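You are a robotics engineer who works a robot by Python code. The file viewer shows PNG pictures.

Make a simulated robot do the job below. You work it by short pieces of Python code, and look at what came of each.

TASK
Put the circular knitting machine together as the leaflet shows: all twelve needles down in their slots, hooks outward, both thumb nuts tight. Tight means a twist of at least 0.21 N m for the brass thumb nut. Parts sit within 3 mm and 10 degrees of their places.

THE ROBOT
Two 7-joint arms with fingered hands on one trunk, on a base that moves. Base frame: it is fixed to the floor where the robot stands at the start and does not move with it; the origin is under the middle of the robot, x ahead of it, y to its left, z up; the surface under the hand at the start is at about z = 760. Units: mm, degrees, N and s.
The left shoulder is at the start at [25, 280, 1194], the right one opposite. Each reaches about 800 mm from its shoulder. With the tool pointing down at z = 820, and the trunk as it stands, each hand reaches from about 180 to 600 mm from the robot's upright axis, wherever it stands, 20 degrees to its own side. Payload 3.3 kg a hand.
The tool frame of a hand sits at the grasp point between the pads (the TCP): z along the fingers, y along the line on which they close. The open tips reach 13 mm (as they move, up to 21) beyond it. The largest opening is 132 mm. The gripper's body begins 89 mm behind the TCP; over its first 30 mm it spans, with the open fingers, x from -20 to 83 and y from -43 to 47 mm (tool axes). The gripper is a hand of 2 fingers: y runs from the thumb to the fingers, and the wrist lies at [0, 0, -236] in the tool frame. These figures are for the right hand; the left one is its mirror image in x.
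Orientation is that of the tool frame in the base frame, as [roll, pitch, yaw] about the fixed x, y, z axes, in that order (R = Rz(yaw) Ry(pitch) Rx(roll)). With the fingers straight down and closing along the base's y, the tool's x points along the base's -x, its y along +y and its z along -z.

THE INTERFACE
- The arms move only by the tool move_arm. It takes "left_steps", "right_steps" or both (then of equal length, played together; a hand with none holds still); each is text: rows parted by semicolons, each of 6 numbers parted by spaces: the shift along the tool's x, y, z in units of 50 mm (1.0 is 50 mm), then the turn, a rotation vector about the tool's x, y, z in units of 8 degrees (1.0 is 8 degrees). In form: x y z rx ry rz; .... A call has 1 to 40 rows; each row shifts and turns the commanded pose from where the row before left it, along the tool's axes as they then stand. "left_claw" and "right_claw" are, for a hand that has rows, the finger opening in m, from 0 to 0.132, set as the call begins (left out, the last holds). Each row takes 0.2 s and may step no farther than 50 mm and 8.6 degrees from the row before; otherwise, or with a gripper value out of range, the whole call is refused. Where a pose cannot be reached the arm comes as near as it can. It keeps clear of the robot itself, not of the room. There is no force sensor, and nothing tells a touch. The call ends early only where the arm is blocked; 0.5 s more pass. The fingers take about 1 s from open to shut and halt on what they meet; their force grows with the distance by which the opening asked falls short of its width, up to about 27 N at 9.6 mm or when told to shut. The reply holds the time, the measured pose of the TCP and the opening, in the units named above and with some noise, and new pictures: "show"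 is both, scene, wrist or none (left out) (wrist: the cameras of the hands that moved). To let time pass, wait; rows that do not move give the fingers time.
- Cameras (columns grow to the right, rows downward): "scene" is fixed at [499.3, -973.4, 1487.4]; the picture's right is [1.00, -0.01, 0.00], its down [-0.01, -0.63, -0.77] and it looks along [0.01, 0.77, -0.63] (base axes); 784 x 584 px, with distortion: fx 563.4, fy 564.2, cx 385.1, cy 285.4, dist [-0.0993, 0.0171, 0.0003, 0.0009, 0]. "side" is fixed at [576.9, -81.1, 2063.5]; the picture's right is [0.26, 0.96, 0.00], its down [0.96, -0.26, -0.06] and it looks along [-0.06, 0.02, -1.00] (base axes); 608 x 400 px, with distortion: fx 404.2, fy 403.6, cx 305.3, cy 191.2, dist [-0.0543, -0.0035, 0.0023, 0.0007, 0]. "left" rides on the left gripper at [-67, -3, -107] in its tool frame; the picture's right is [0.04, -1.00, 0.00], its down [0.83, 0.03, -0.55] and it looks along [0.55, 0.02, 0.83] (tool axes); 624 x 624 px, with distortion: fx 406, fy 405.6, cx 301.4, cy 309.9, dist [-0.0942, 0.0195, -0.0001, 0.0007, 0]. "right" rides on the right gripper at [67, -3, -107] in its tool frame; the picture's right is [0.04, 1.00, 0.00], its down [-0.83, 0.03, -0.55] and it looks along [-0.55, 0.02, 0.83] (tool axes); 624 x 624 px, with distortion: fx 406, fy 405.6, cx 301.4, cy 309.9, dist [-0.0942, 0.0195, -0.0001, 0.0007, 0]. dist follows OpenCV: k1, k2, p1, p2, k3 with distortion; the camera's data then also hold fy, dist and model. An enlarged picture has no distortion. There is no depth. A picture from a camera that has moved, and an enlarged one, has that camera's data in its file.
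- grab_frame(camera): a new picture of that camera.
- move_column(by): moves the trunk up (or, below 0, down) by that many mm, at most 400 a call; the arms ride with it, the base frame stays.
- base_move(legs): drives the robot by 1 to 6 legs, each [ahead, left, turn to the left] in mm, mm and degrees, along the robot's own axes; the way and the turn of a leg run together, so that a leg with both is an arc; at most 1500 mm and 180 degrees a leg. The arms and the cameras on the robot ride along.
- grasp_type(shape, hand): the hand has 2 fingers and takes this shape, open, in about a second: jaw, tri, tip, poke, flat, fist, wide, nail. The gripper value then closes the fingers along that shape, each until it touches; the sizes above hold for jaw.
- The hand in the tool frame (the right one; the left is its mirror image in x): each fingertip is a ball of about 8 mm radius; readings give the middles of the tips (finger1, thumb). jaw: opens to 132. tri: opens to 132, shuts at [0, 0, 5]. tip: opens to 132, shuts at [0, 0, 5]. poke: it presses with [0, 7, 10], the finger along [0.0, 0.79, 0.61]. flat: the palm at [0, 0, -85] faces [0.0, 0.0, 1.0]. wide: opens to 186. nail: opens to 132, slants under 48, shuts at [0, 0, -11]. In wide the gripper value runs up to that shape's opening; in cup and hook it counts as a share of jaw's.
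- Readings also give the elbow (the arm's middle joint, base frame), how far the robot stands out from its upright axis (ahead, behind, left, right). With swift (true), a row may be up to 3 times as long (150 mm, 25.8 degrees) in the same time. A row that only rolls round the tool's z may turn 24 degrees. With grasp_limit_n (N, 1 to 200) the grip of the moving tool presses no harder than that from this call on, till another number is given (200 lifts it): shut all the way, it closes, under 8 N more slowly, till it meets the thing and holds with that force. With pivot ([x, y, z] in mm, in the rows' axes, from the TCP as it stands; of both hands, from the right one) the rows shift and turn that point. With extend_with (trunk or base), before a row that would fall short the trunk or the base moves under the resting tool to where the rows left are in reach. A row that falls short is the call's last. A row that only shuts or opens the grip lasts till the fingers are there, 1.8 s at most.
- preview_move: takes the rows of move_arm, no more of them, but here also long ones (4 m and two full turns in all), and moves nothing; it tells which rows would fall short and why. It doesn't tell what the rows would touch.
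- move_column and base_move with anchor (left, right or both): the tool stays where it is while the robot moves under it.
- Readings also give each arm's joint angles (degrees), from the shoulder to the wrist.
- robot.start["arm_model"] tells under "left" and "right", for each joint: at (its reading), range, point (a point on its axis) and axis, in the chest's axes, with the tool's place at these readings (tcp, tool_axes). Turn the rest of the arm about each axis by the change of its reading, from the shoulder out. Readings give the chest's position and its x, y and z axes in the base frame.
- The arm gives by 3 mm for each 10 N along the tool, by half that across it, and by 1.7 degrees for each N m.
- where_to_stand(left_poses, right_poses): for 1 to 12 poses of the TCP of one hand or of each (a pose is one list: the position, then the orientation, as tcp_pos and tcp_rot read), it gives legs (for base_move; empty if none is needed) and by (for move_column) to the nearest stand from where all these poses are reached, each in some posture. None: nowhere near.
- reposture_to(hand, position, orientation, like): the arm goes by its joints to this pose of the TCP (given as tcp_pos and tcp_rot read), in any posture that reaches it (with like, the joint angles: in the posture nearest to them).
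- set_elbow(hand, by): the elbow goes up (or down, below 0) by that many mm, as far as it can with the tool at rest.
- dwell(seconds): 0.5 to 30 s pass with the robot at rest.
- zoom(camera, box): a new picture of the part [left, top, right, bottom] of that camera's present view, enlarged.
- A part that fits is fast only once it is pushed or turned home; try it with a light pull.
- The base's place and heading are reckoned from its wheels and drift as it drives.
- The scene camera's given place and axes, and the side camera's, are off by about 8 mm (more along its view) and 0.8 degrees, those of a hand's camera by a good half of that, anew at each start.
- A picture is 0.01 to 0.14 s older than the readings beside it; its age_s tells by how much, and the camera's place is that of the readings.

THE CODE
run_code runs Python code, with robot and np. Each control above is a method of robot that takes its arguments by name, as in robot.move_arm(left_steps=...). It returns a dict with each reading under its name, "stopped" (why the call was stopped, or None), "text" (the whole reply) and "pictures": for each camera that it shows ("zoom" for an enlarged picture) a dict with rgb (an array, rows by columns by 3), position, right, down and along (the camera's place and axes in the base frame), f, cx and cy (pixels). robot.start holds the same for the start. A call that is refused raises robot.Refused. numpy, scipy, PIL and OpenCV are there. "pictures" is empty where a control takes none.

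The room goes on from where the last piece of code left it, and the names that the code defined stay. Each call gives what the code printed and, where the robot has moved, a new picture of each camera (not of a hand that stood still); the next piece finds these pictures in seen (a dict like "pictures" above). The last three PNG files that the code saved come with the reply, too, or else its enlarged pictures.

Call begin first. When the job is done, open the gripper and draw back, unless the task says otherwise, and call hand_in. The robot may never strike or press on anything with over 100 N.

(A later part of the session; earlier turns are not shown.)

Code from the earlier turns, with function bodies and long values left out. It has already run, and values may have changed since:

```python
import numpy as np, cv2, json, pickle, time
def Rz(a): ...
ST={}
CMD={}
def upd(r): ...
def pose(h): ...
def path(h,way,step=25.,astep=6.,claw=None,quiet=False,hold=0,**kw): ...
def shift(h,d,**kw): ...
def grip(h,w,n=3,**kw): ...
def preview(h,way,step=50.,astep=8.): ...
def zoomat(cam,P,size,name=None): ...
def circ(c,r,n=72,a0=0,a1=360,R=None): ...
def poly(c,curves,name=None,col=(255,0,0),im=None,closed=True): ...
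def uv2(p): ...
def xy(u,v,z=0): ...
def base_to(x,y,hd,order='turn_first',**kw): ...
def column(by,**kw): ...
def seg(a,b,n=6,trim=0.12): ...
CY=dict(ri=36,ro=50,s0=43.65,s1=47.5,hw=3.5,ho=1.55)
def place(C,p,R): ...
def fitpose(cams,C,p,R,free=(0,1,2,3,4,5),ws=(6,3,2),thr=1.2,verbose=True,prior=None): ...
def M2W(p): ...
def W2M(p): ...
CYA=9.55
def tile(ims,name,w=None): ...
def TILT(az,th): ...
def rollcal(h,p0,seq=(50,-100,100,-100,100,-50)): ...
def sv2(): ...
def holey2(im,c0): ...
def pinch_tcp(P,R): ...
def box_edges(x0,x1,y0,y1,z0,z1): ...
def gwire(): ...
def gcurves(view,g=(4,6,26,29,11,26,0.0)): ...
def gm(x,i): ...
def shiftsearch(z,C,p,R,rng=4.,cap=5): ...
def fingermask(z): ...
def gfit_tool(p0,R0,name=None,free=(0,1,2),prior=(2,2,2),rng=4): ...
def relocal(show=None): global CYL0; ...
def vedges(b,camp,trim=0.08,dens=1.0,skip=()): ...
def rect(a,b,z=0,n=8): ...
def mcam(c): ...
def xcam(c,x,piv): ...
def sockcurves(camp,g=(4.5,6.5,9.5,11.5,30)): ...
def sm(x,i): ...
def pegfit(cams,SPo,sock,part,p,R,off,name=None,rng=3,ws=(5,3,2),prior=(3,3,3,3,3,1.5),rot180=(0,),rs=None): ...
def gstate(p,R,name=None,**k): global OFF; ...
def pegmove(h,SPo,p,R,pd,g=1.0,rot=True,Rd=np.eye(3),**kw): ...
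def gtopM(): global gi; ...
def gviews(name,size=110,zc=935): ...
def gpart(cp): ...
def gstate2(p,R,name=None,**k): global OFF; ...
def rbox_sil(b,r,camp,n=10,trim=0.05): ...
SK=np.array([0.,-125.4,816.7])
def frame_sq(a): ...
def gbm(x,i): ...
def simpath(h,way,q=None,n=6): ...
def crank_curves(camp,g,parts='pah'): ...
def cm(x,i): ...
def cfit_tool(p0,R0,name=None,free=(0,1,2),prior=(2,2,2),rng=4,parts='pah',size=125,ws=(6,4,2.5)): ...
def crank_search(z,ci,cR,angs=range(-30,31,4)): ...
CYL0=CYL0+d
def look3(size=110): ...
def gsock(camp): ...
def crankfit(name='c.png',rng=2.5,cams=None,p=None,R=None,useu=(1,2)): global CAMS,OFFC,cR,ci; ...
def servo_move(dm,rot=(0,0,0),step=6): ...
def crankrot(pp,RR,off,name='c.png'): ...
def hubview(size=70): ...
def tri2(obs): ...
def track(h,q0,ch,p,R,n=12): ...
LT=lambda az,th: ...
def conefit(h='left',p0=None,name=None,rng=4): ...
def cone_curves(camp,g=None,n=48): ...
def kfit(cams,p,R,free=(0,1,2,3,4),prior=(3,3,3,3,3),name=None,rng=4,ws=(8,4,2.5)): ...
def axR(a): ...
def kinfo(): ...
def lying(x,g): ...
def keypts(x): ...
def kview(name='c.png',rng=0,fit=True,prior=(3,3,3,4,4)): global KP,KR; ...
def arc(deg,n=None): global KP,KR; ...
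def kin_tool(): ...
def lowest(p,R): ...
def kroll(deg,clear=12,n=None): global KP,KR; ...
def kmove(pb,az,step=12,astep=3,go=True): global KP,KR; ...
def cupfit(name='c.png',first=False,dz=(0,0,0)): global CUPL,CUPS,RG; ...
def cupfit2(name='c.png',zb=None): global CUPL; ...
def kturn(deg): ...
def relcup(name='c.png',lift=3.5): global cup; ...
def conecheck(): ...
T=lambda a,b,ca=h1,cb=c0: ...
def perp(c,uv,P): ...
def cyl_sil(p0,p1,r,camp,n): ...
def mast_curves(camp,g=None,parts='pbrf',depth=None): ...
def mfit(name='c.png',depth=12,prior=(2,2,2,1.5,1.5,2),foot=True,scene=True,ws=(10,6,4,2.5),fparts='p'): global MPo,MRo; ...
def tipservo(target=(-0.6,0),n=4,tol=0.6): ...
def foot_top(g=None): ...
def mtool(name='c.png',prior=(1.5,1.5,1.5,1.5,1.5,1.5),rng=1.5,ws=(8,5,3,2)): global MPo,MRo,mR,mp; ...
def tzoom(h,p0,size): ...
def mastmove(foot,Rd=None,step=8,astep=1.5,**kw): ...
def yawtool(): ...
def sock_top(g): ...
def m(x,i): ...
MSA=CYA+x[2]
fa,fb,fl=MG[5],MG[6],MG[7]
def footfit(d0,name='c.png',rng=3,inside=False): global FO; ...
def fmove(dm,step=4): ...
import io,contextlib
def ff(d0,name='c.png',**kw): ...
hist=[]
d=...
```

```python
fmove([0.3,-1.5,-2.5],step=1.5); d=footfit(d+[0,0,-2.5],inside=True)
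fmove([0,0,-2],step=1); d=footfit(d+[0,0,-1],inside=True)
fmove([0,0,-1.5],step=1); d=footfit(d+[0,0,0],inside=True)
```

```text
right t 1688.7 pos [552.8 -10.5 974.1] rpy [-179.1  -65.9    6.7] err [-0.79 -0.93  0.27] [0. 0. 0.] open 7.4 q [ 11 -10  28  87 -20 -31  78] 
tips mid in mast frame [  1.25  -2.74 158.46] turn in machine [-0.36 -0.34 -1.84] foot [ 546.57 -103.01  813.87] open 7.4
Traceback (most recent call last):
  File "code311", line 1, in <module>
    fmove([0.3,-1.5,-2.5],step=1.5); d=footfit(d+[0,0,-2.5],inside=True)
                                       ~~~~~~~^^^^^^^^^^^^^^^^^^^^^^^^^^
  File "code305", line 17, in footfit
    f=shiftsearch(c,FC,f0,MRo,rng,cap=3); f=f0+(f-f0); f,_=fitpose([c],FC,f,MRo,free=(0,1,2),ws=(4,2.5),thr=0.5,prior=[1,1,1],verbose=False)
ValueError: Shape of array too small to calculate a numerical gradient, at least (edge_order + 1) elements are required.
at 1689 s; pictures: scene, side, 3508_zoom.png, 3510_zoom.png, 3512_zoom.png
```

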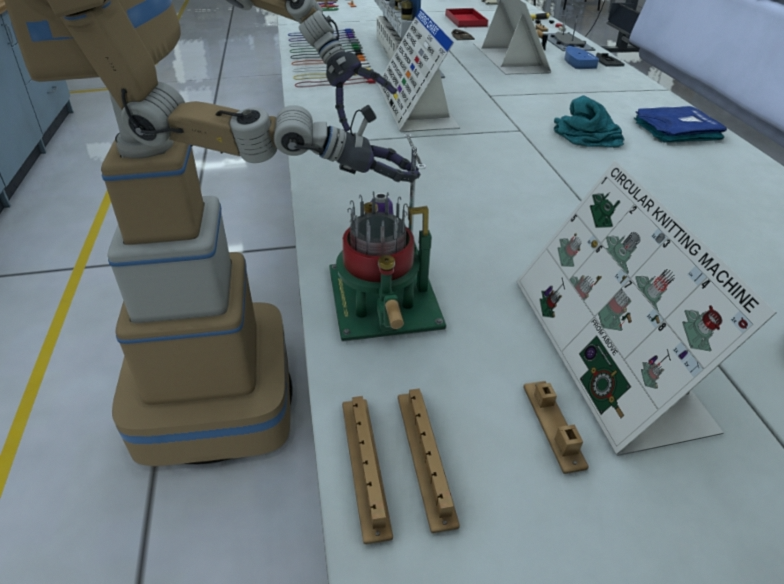

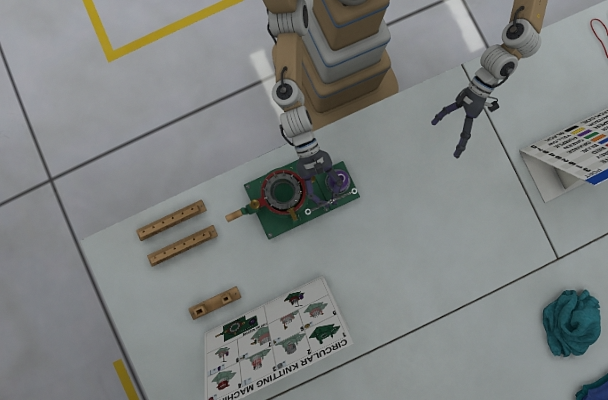

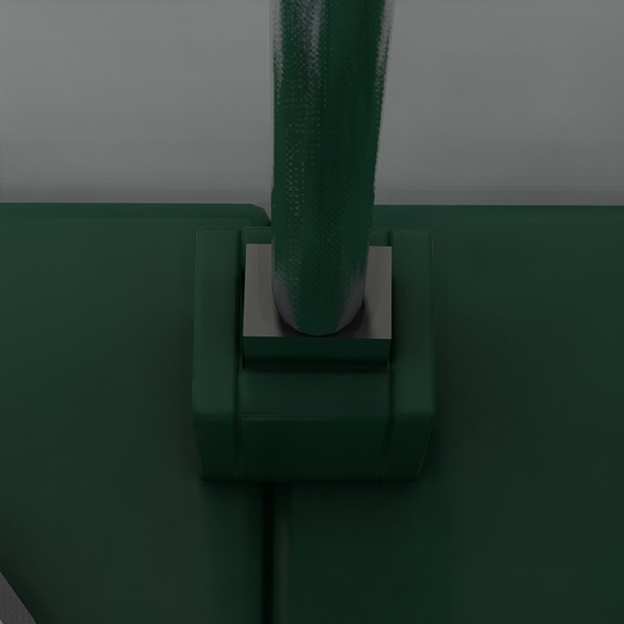

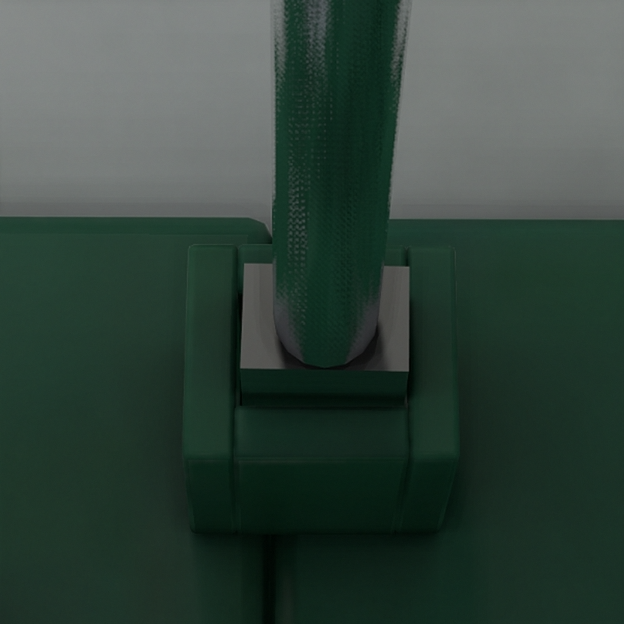

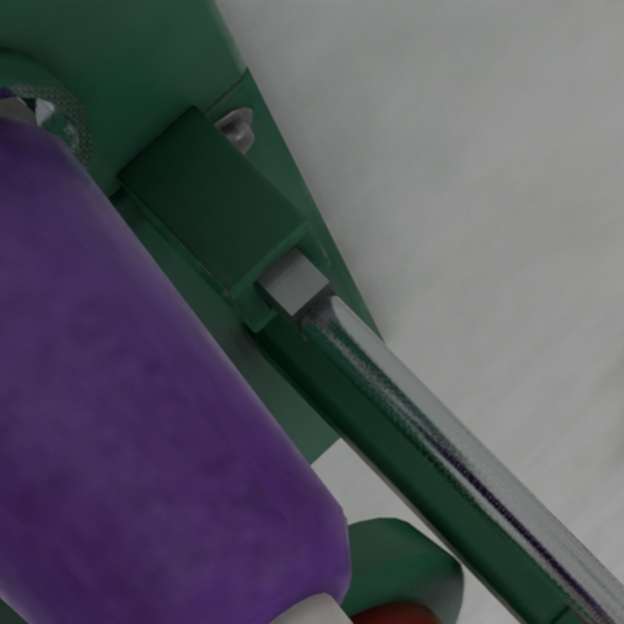

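```python
FOOT=[ [seg([-fa,-fb,0],[-fa,fb,0],14),seg([-fa,fb,fl],[fa,fb,fl],10),seg([-fa,-fb,fl],[fa,-fb,fl],10),seg([-fa,-fb,fl],[-fa,fb,fl],10)],
       [seg([-fa,fb,0],[fa,fb,0],10),seg([fa,fb,fl-6],[fa,fb,fl],6),seg([-fa,fb,fl-6],[-fa,fb,fl],6),seg([-fa,fb,fl],[fa,fb,fl],8)] ]
FOOT=[[C_ for C_ in F_] for F_ in FOOT]
def ff2(dz): return footfit([0.5,0,max(dz,-33.5)],inside=True)
d=ff2(-33.3)
fmove([0,0,-2],step=1); d=ff2(-34)
fmove([0,0,-1.5],step=1); d=ff2(-34)
```

```text
tips mid in mast frame [  1.24  -2.72 158.45] turn in machine [-0.37 -0.33 -1.82] foot [ 546.53 -103.05  813.88] open 7.4
  foot bottom - socket [  0.91  -0.6  -33.53] miss [np.float64(0.05), np.float64(0.05)] turn [-0.4 -0.3 -1.1] yaw in grip 0.21
 right t 1689.6 pos [553.  -10.6 973.7] rpy [-179.1  -65.9    6.7] err [-0.59 -1.03  1.87] [0. 0. 0.] open 7.4 q [ 11 -10  28  87 -20 -31  78] 
tips mid in mast frame [  1.22  -2.68 158.25] turn in machine [-0.17 -0.21 -1.77] foot [ 546.42 -102.65  813.69] open 7.4
  foot bottom - socket [  0.48  -0.54 -33.54] miss [np.float64(0.27), np.float64(0.27)] turn [-0.2 -0.2 -1.1] yaw in grip 0.26
 right t 1690.5 pos [552.9 -10.6 973.2] rpy [-179.1  -65.9    6.8] err [-0.69 -1.03  2.87] [0.  0.  0.1] open 7.6 q [ 11 -10  28  87 -20 -31  77] 
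tips mid in mast frame [  1.37  -2.74 157.7 ] turn in machine [-0.29 -0.18 -1.71] foot [ 546.09 -102.88  813.73] open 7.6
  foot bottom - socket [  0.71  -0.56 -33.64] miss [np.float64(0.07), np.float64(0.07)] turn [-0.3 -0.2 -1. ] yaw in grip 0.22
at 1690 s; pictures: scene, side, c.png
```

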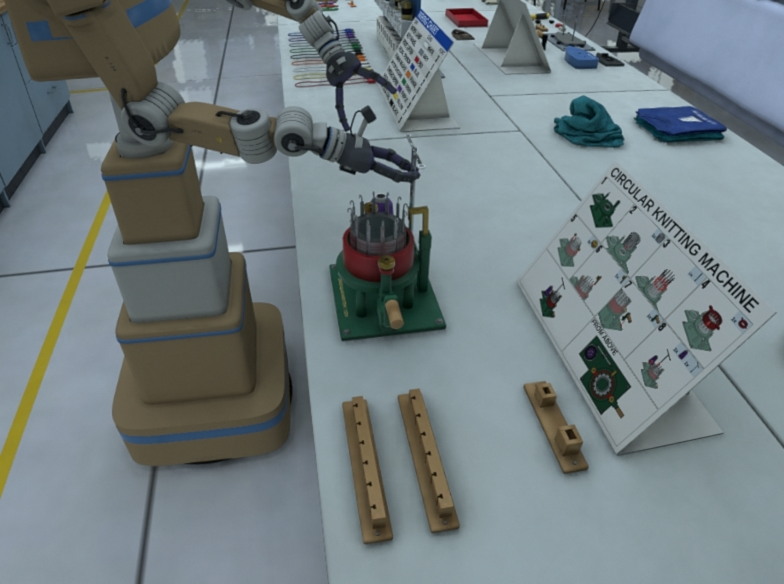

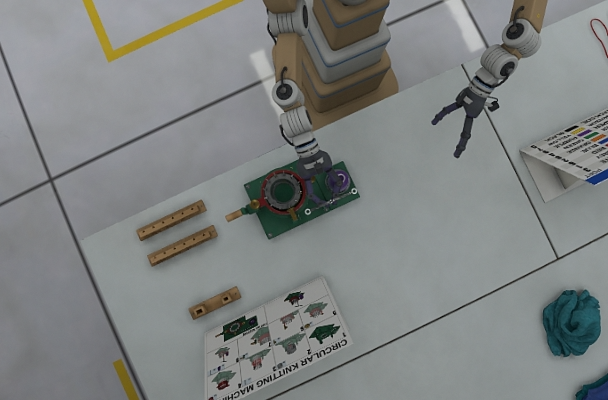

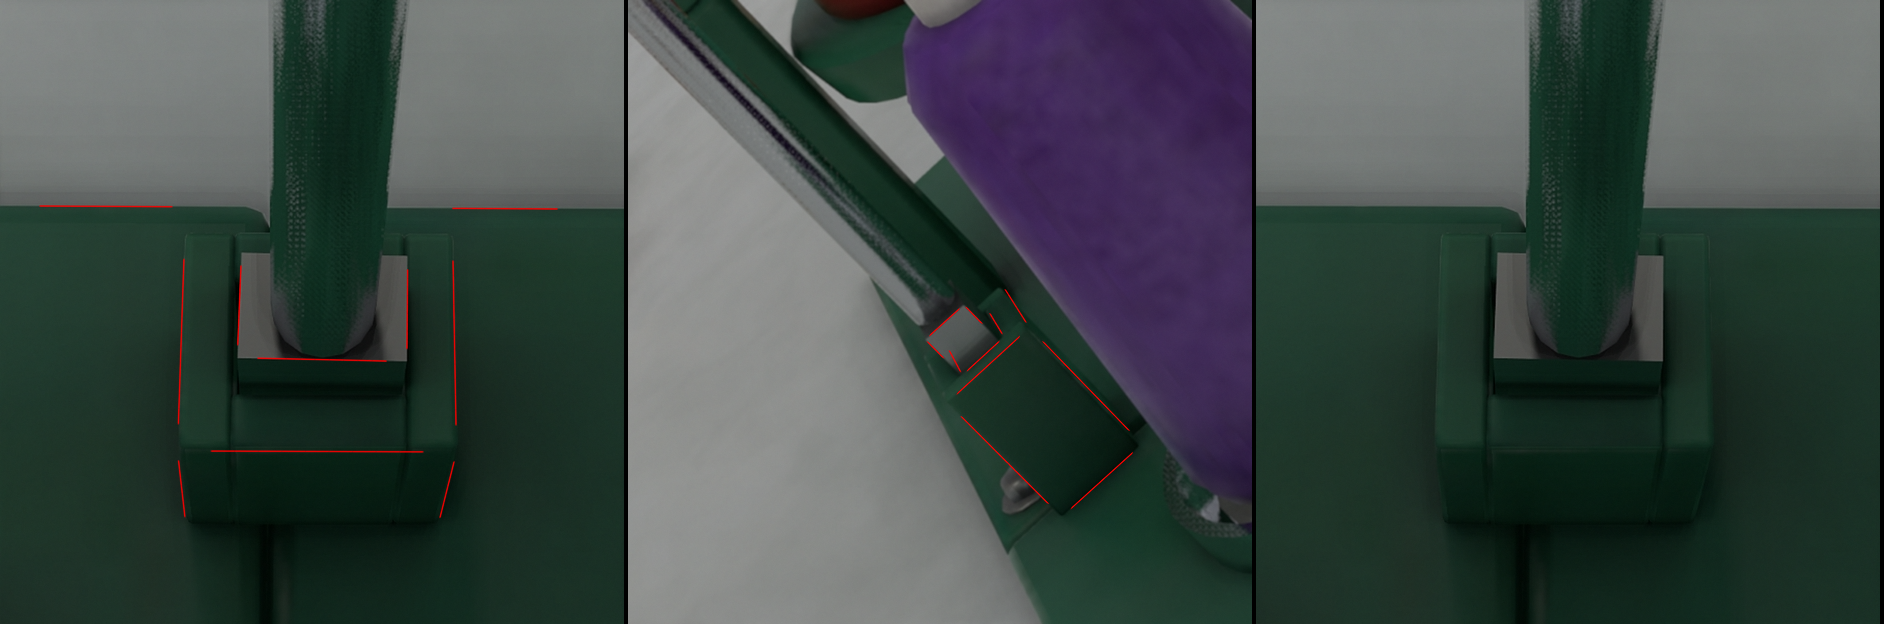

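```python
fmove([0,0,2.3],step=1.2)
for w in (7,10.5,14,24,44):
    grip('right',w,n=2,quiet=True)
e=mtool(rng=1); d=ff2(-34)
```

```text
right t 1691.2 pos [553.4 -10.3 973.5] rpy [-179.   -65.8    6.6] err [-0.19 -0.73  0.87] [ 0.03  0.1  -0.01] open 7.7 q [ 11 -10  27  87 -20 -31  77] 
tips mid in mast frame [  1.9   -1.54 158.2 ] turn in machine [-0.   -0.19 -1.36] foot [ 546.18 -103.    813.64] open 44.6
tips mid in mast frame [  1.88  -1.59 158.22] turn in machine [-0.02 -0.19 -1.37] foot [ 546.21 -103.    813.61] open 44.6
  foot bottom - socket [  0.3   -0.54 -33.59] miss [np.float64(0.24), np.float64(0.24)] turn [-0.  -0.2 -0.7] yaw in grip 0.67
at 1695 s; pictures: scene, right, side, c.png
```

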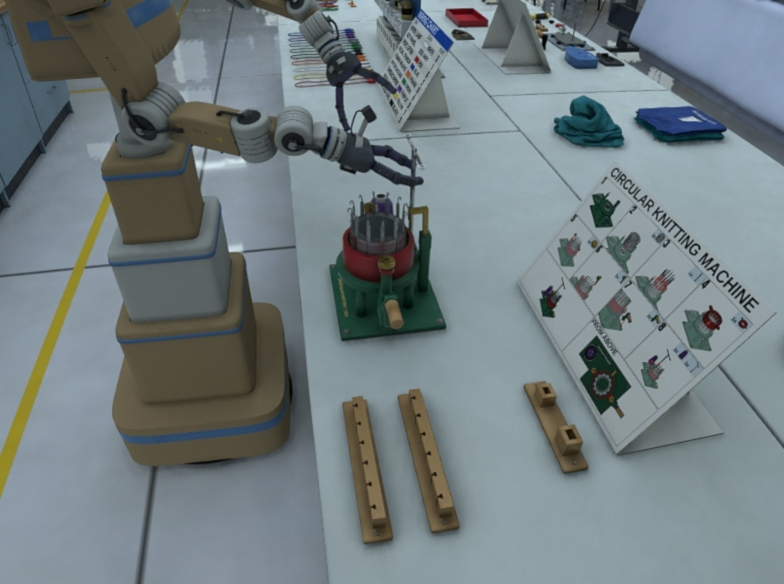

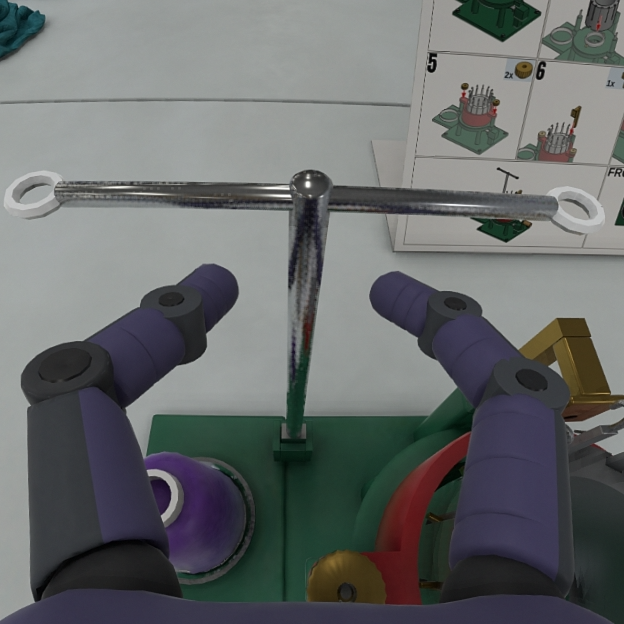

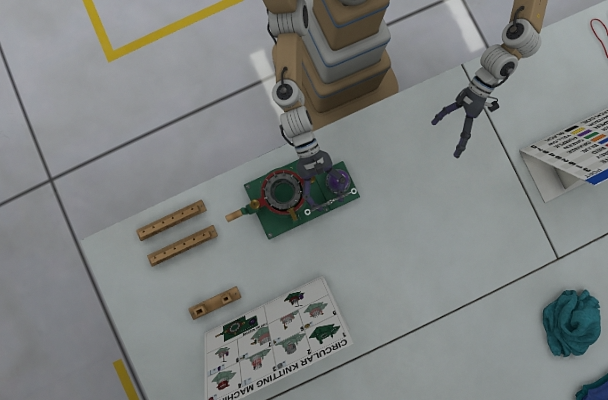

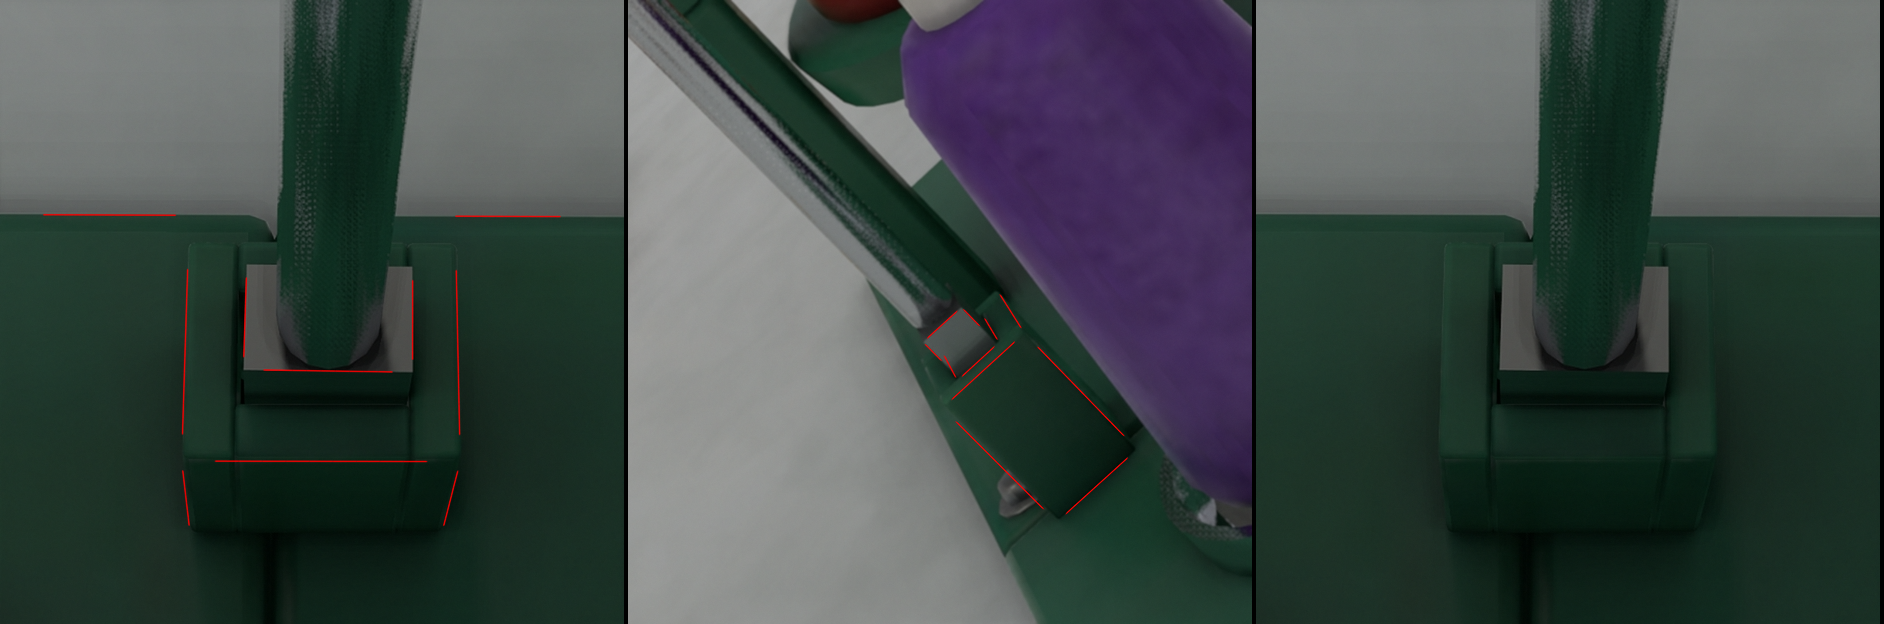

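```python
p,R=CMD['right']
way=[(p-R[:,2]*62,R)]; t=preview('right',way); print(t)
if 'every row' in t:
    path('right',way,step=8)
    print(W2M(pose('right')[0]))
```

```text
every row is in reach
right fingertips at the last pose, as now bent (base frame): [[506.0, -47.0, 996.0], [497.0, 13.0, 997.0]]
 right t 1697.4 pos [ 498.6  -18.9 1000.9] rpy [-179.   -65.8    6.5] err [ 1.1  -1.76  2.96] [ 0.03  0.1  -0.11] open 44.5 q [  0 -10  26 105 -24 -37  86] 
[  23.93  107.22 1000.9 ]
at 1697 s; pictures: scene, right, side
```

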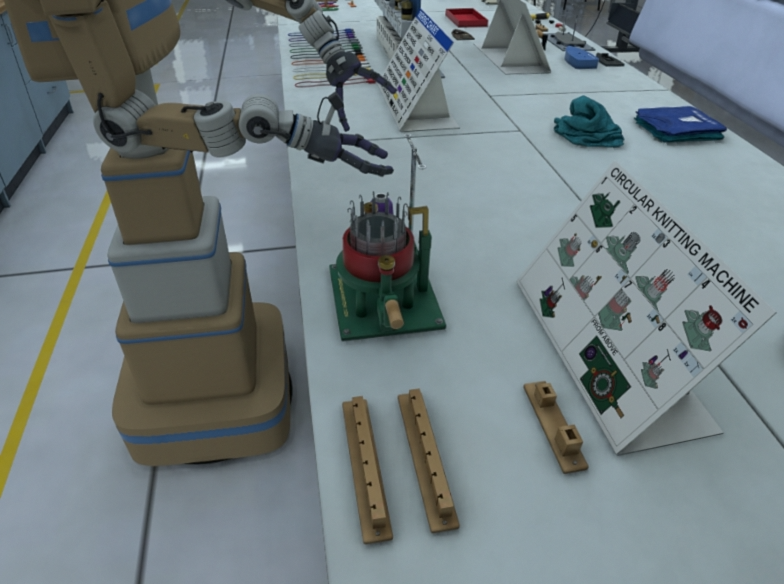

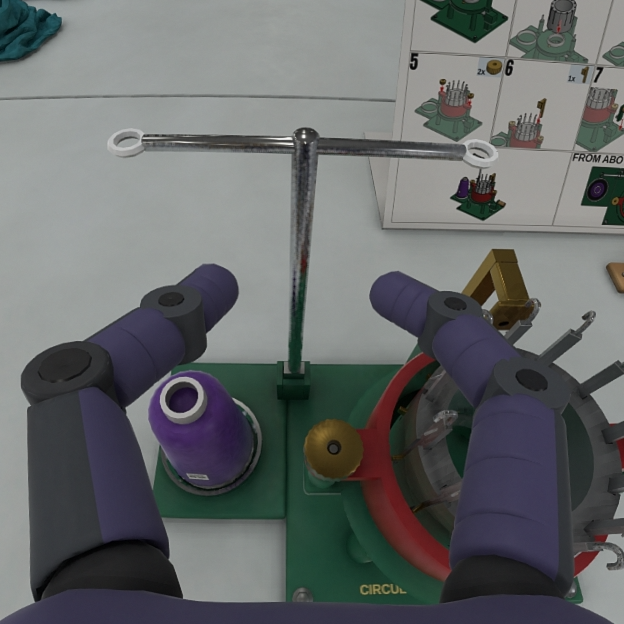

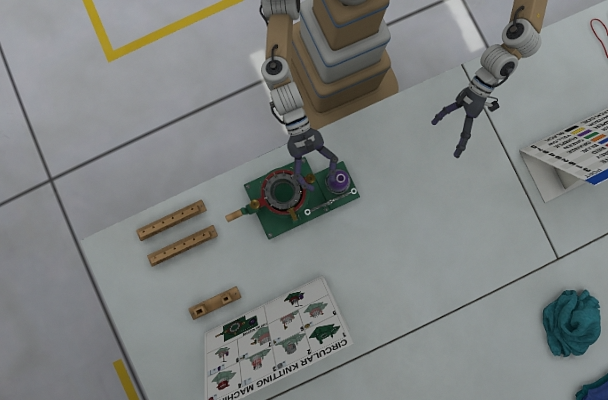

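```python
column(60)
p,R=CMD['right']
way=[(M2W([10,10,1085]),TILT(CYA,55))]; t=preview('right',way); print(t)
if 'every row' in t: path('right',way,claw=132,grasp_limit_n=200)
a=zoomat('right',M2W([0,0,920]),190); b=zoomat('right',M2W([20,30,860]),440)
tile([a['rgb'],b['rgb']],'c.png')
s1=zoomat('scene',M2W([10,0,890]),330); s2=zoomat('left',M2W([10,60,890]),380)
tile([s1['rgb'],np.rot90(s2['rgb'],2)],'d.png')
```

```text
chest [-51.7, 243.4, 1421.1] None
every row is in reach
right fingertips at the last pose, as now bent (base frame): [[510.0, -146.0, 1082.0], [499.0, -86.0, 1083.0]]
 right t 1700.3 pos [ 501.9 -117.3 1083.8] rpy [-179.8  -55.3    9.7] err [ 0.91 -0.22 -1.2 ] [ 0.16 -0.28  0.31] open 131.6 q [ 11   9  40 102 -61 -51 118]
at 1700 s; pictures: scene, right, left, side, c.png, d.png
```

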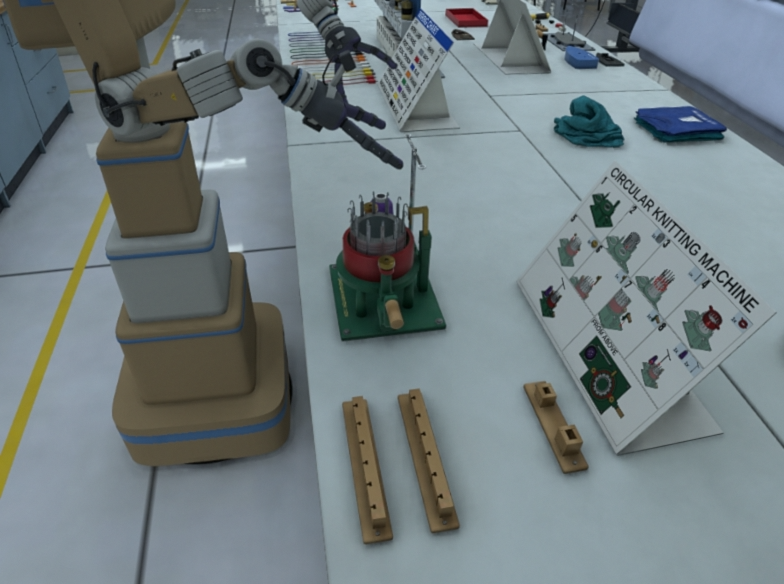

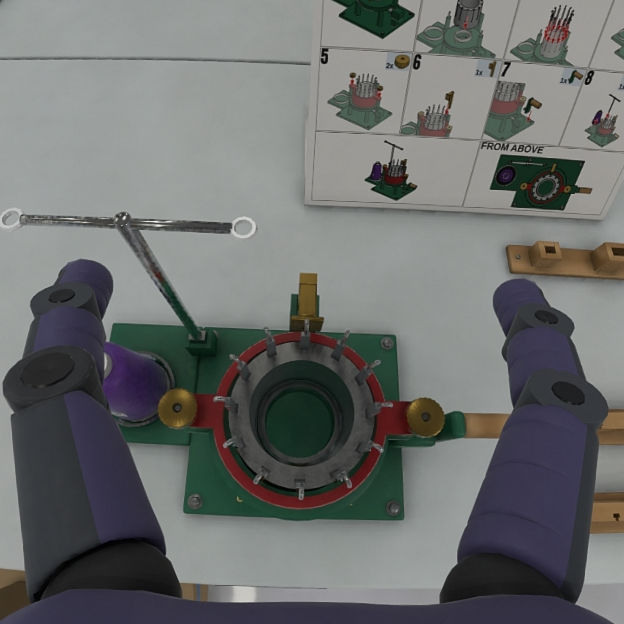

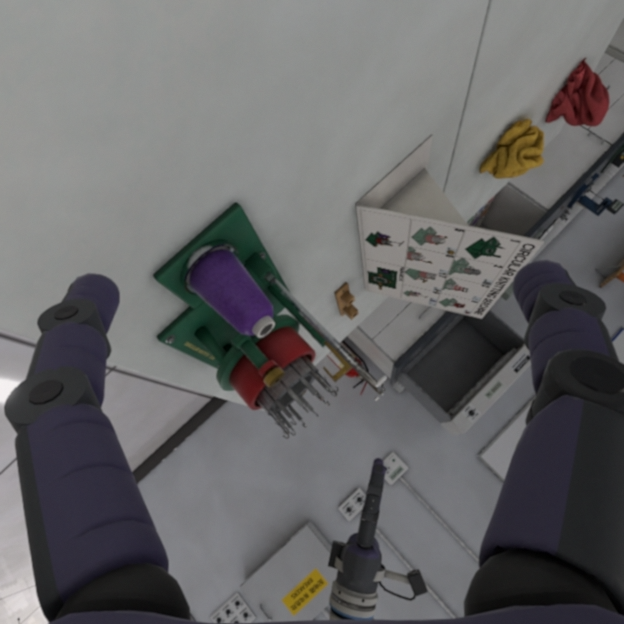

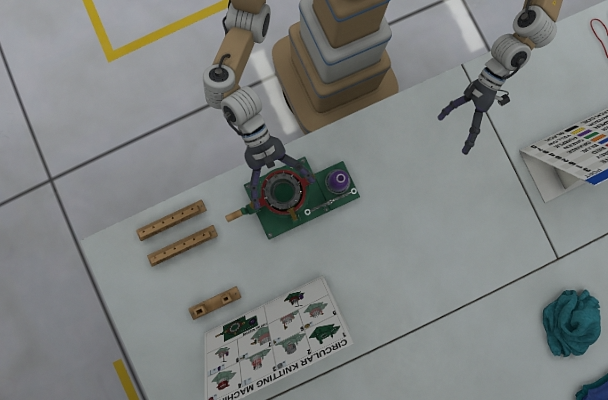

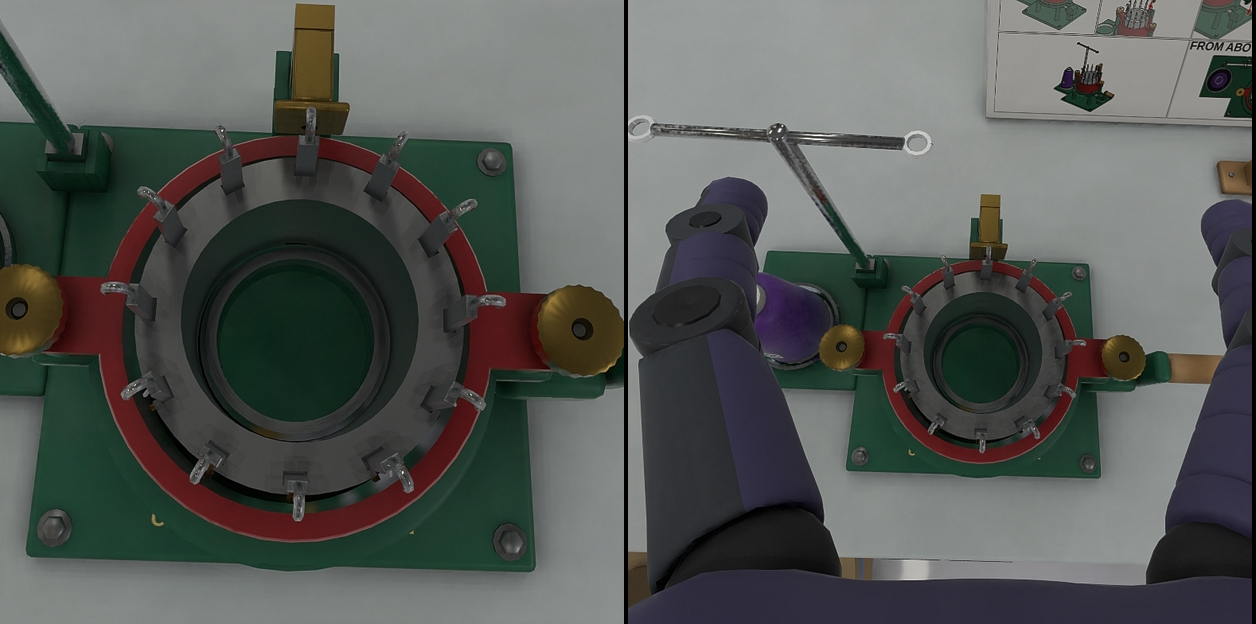

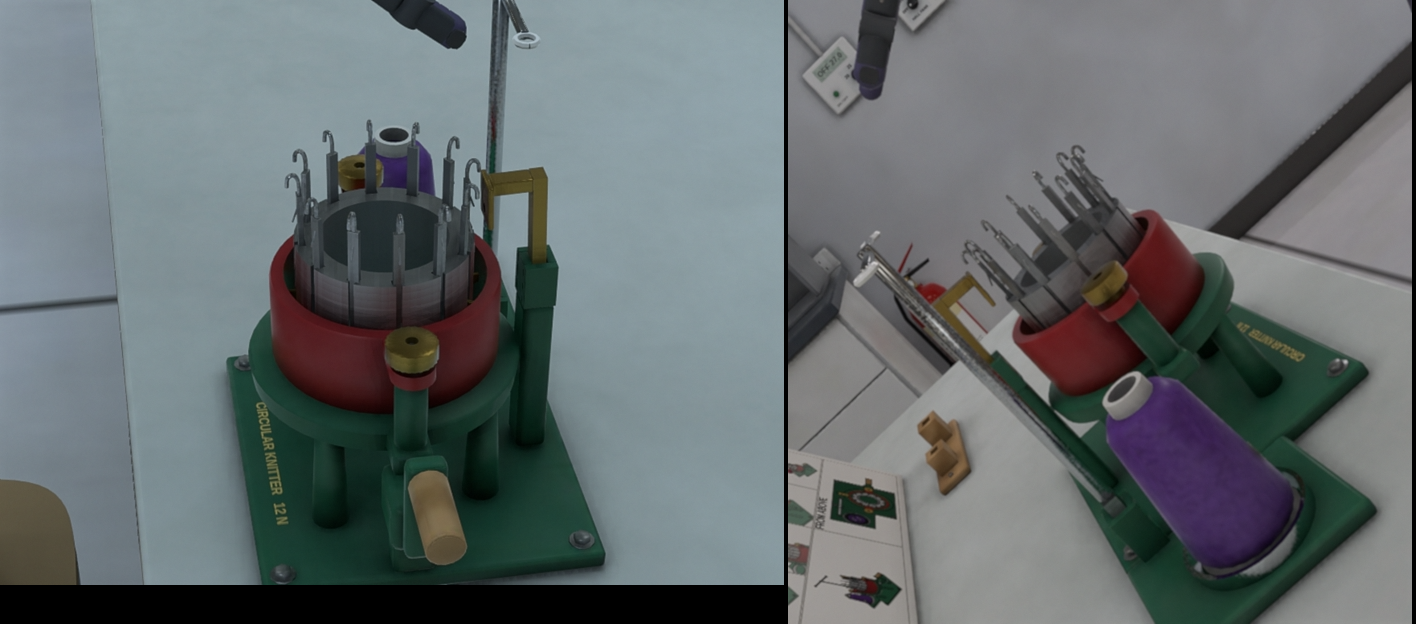

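```python
b_=xy(-190,230); base_to(b_[0],b_[1],ST['robot x, y, heading'][2],order='move_first')
upd(robot.dwell(seconds=3))
s=zoomat('scene',M2W([5,0,935]),180)
RCY=[circ([0,0,0],CY['ri'],60)]
q=shiftsearch(s,RCY,CYL0+[4,1,4],np.eye(3),6); q,_=fitpose([s],RCY,q,np.eye(3),free=(0,2),ws=(4,2.5),prior=[2,2],verbose=False)
marks=[circ(q+Rz(CYA+30*k)@np.array([49,0,44.]),1.0,10) for k in range(12)]
s3=zoomat('side',M2W([10,10,850]),420)
tile([poly(s,place(RCY,q,np.eye(3))+marks,closed=False),s3['rgb']],'c.png')
s4=zoomat('side',M2W(SK+[-3,-10,30]),110); s5=zoomat('scene',M2W(SK+[0,-10,30]),140)
tile([s4['rgb'],s5['rgb']],'d.png')
print(uv2(pose('left')[0]),uv2(pose('right')[0]),ST['left_opening'],ST['right_opening'])
```

```text
base [-225.5, 197.7, 8.1] None [607.0, 306.0, 431.0, 523.0]
[ 341.93  258.31 1013.7 ] [ 296.47 -215.7  1084.6 ] 130.5 131.6
at 1705 s; pictures: scene, right, left, side, c.png, d.png
```

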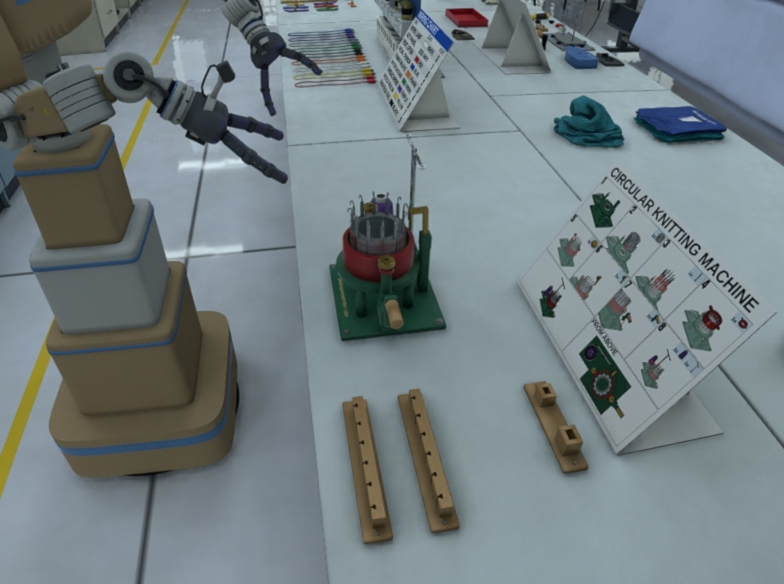

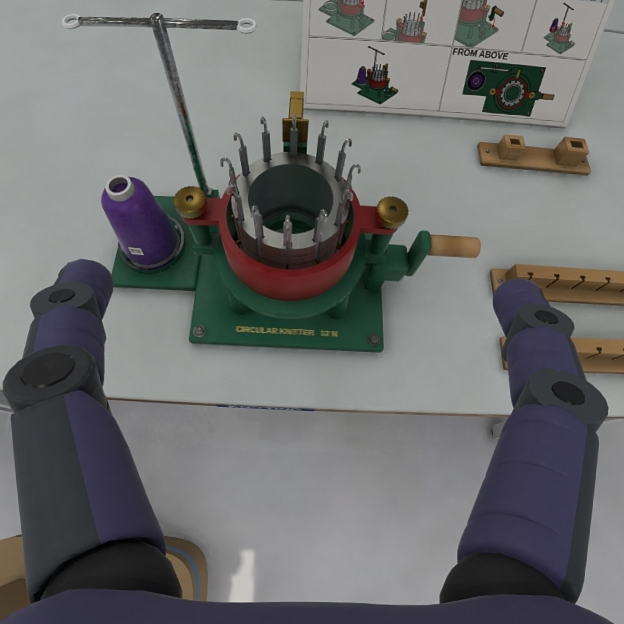

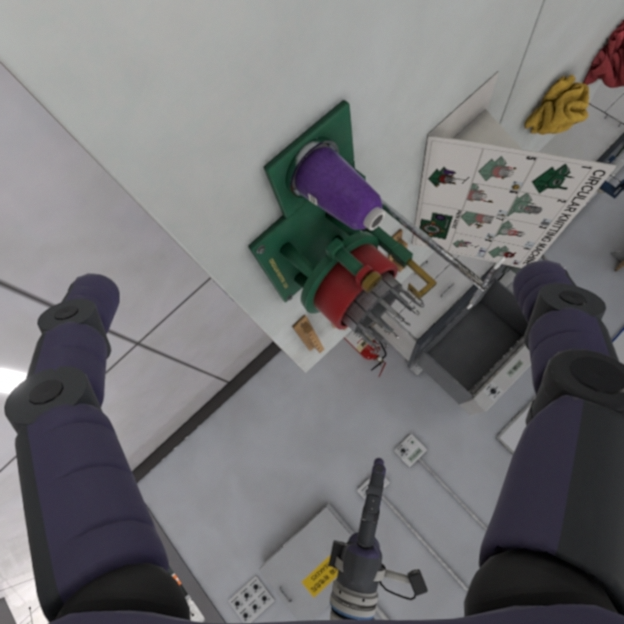

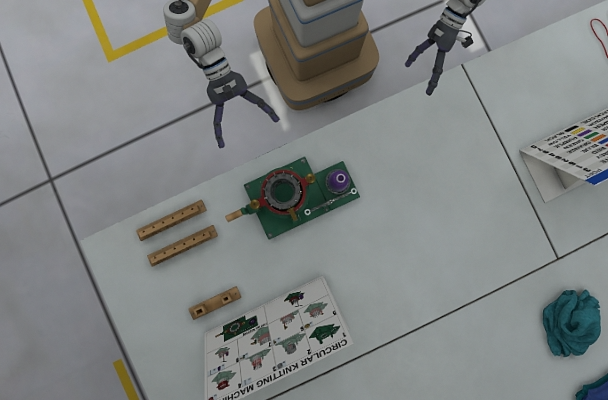

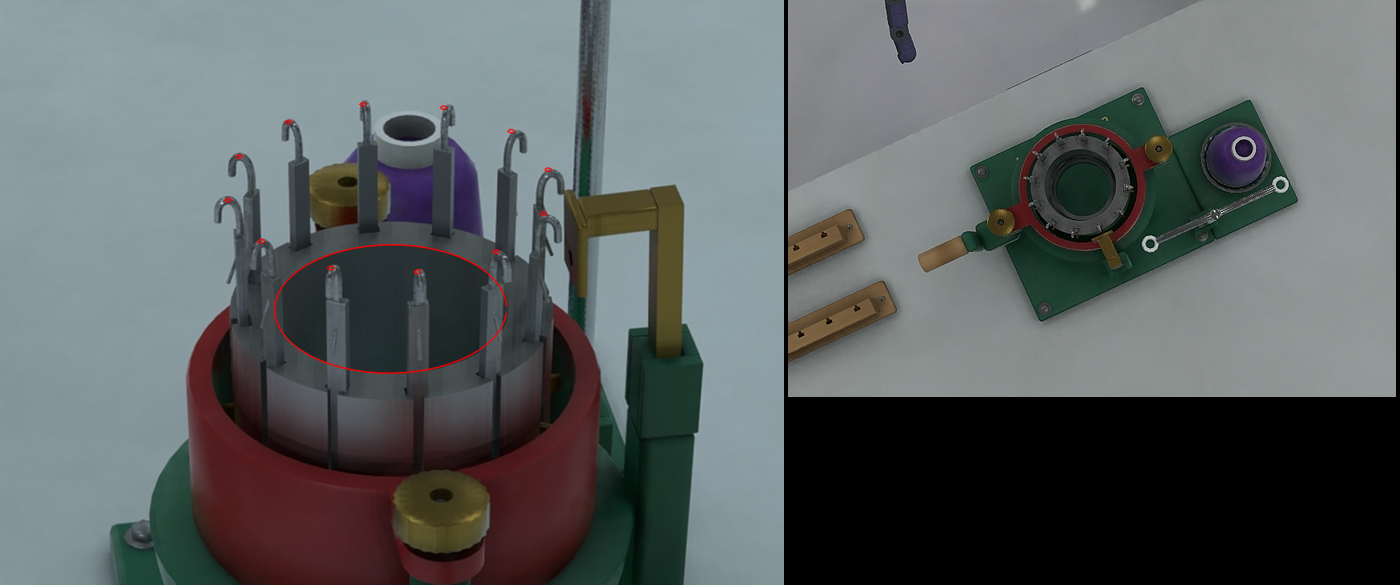

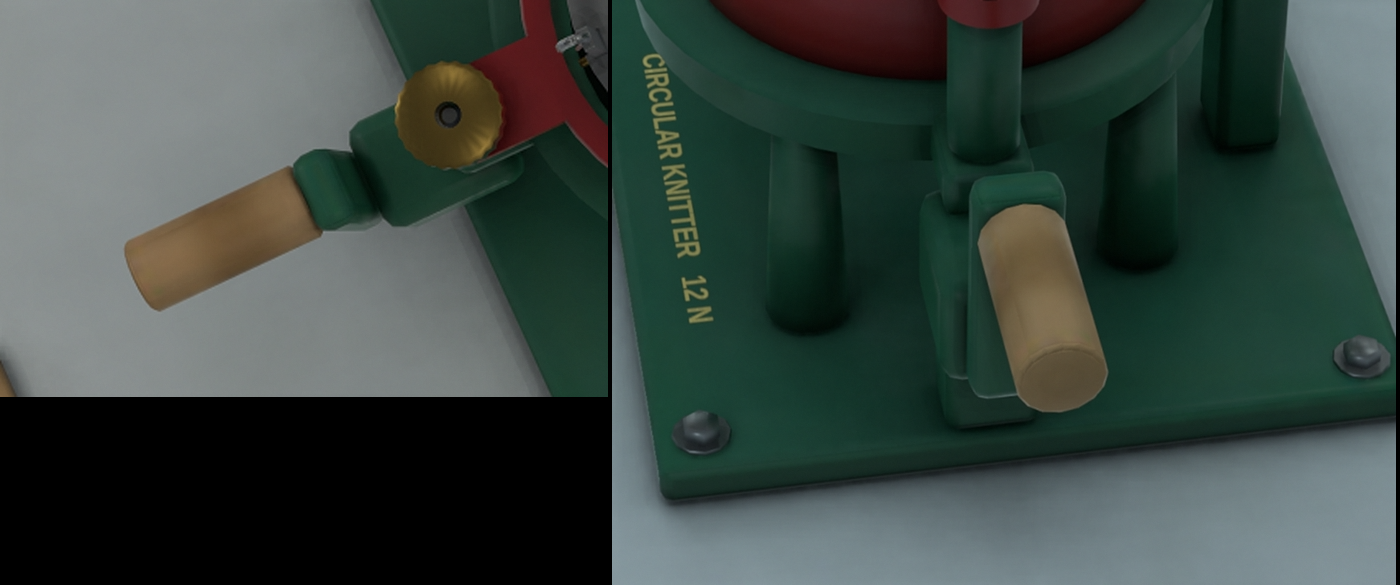

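```python
from PIL import Image
r1 = robot.grab_frame(camera="scene")
r2 = robot.grab_frame(camera="side")
Image.fromarray(r1["pictures"]["scene"]["rgb"]).save("final_scene.png")
Image.fromarray(r2["pictures"]["side"]["rgb"]).save("final_side.png")
print(r2["text"][:1500])
```

```text
taken
at 1705 s; pictures: final_scene.png, final_side.png
```

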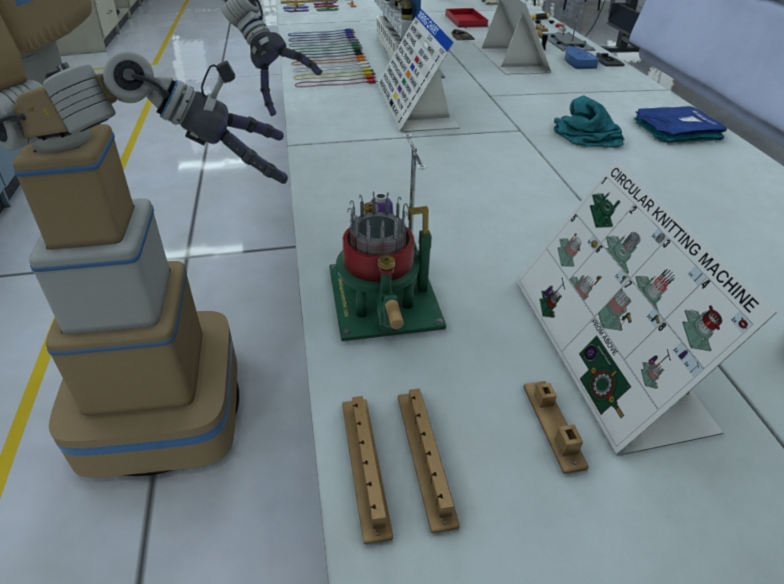

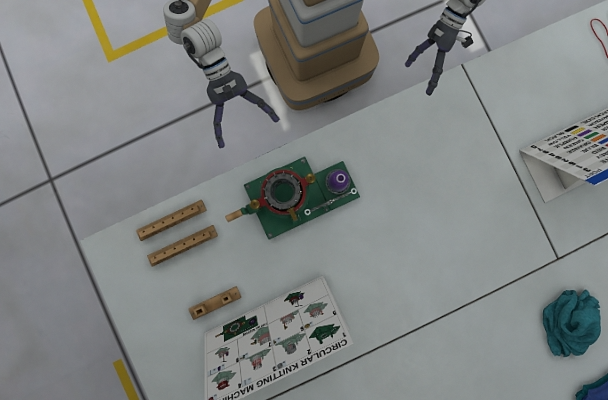

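Request:
hand_in()

```text
Handed in.
```

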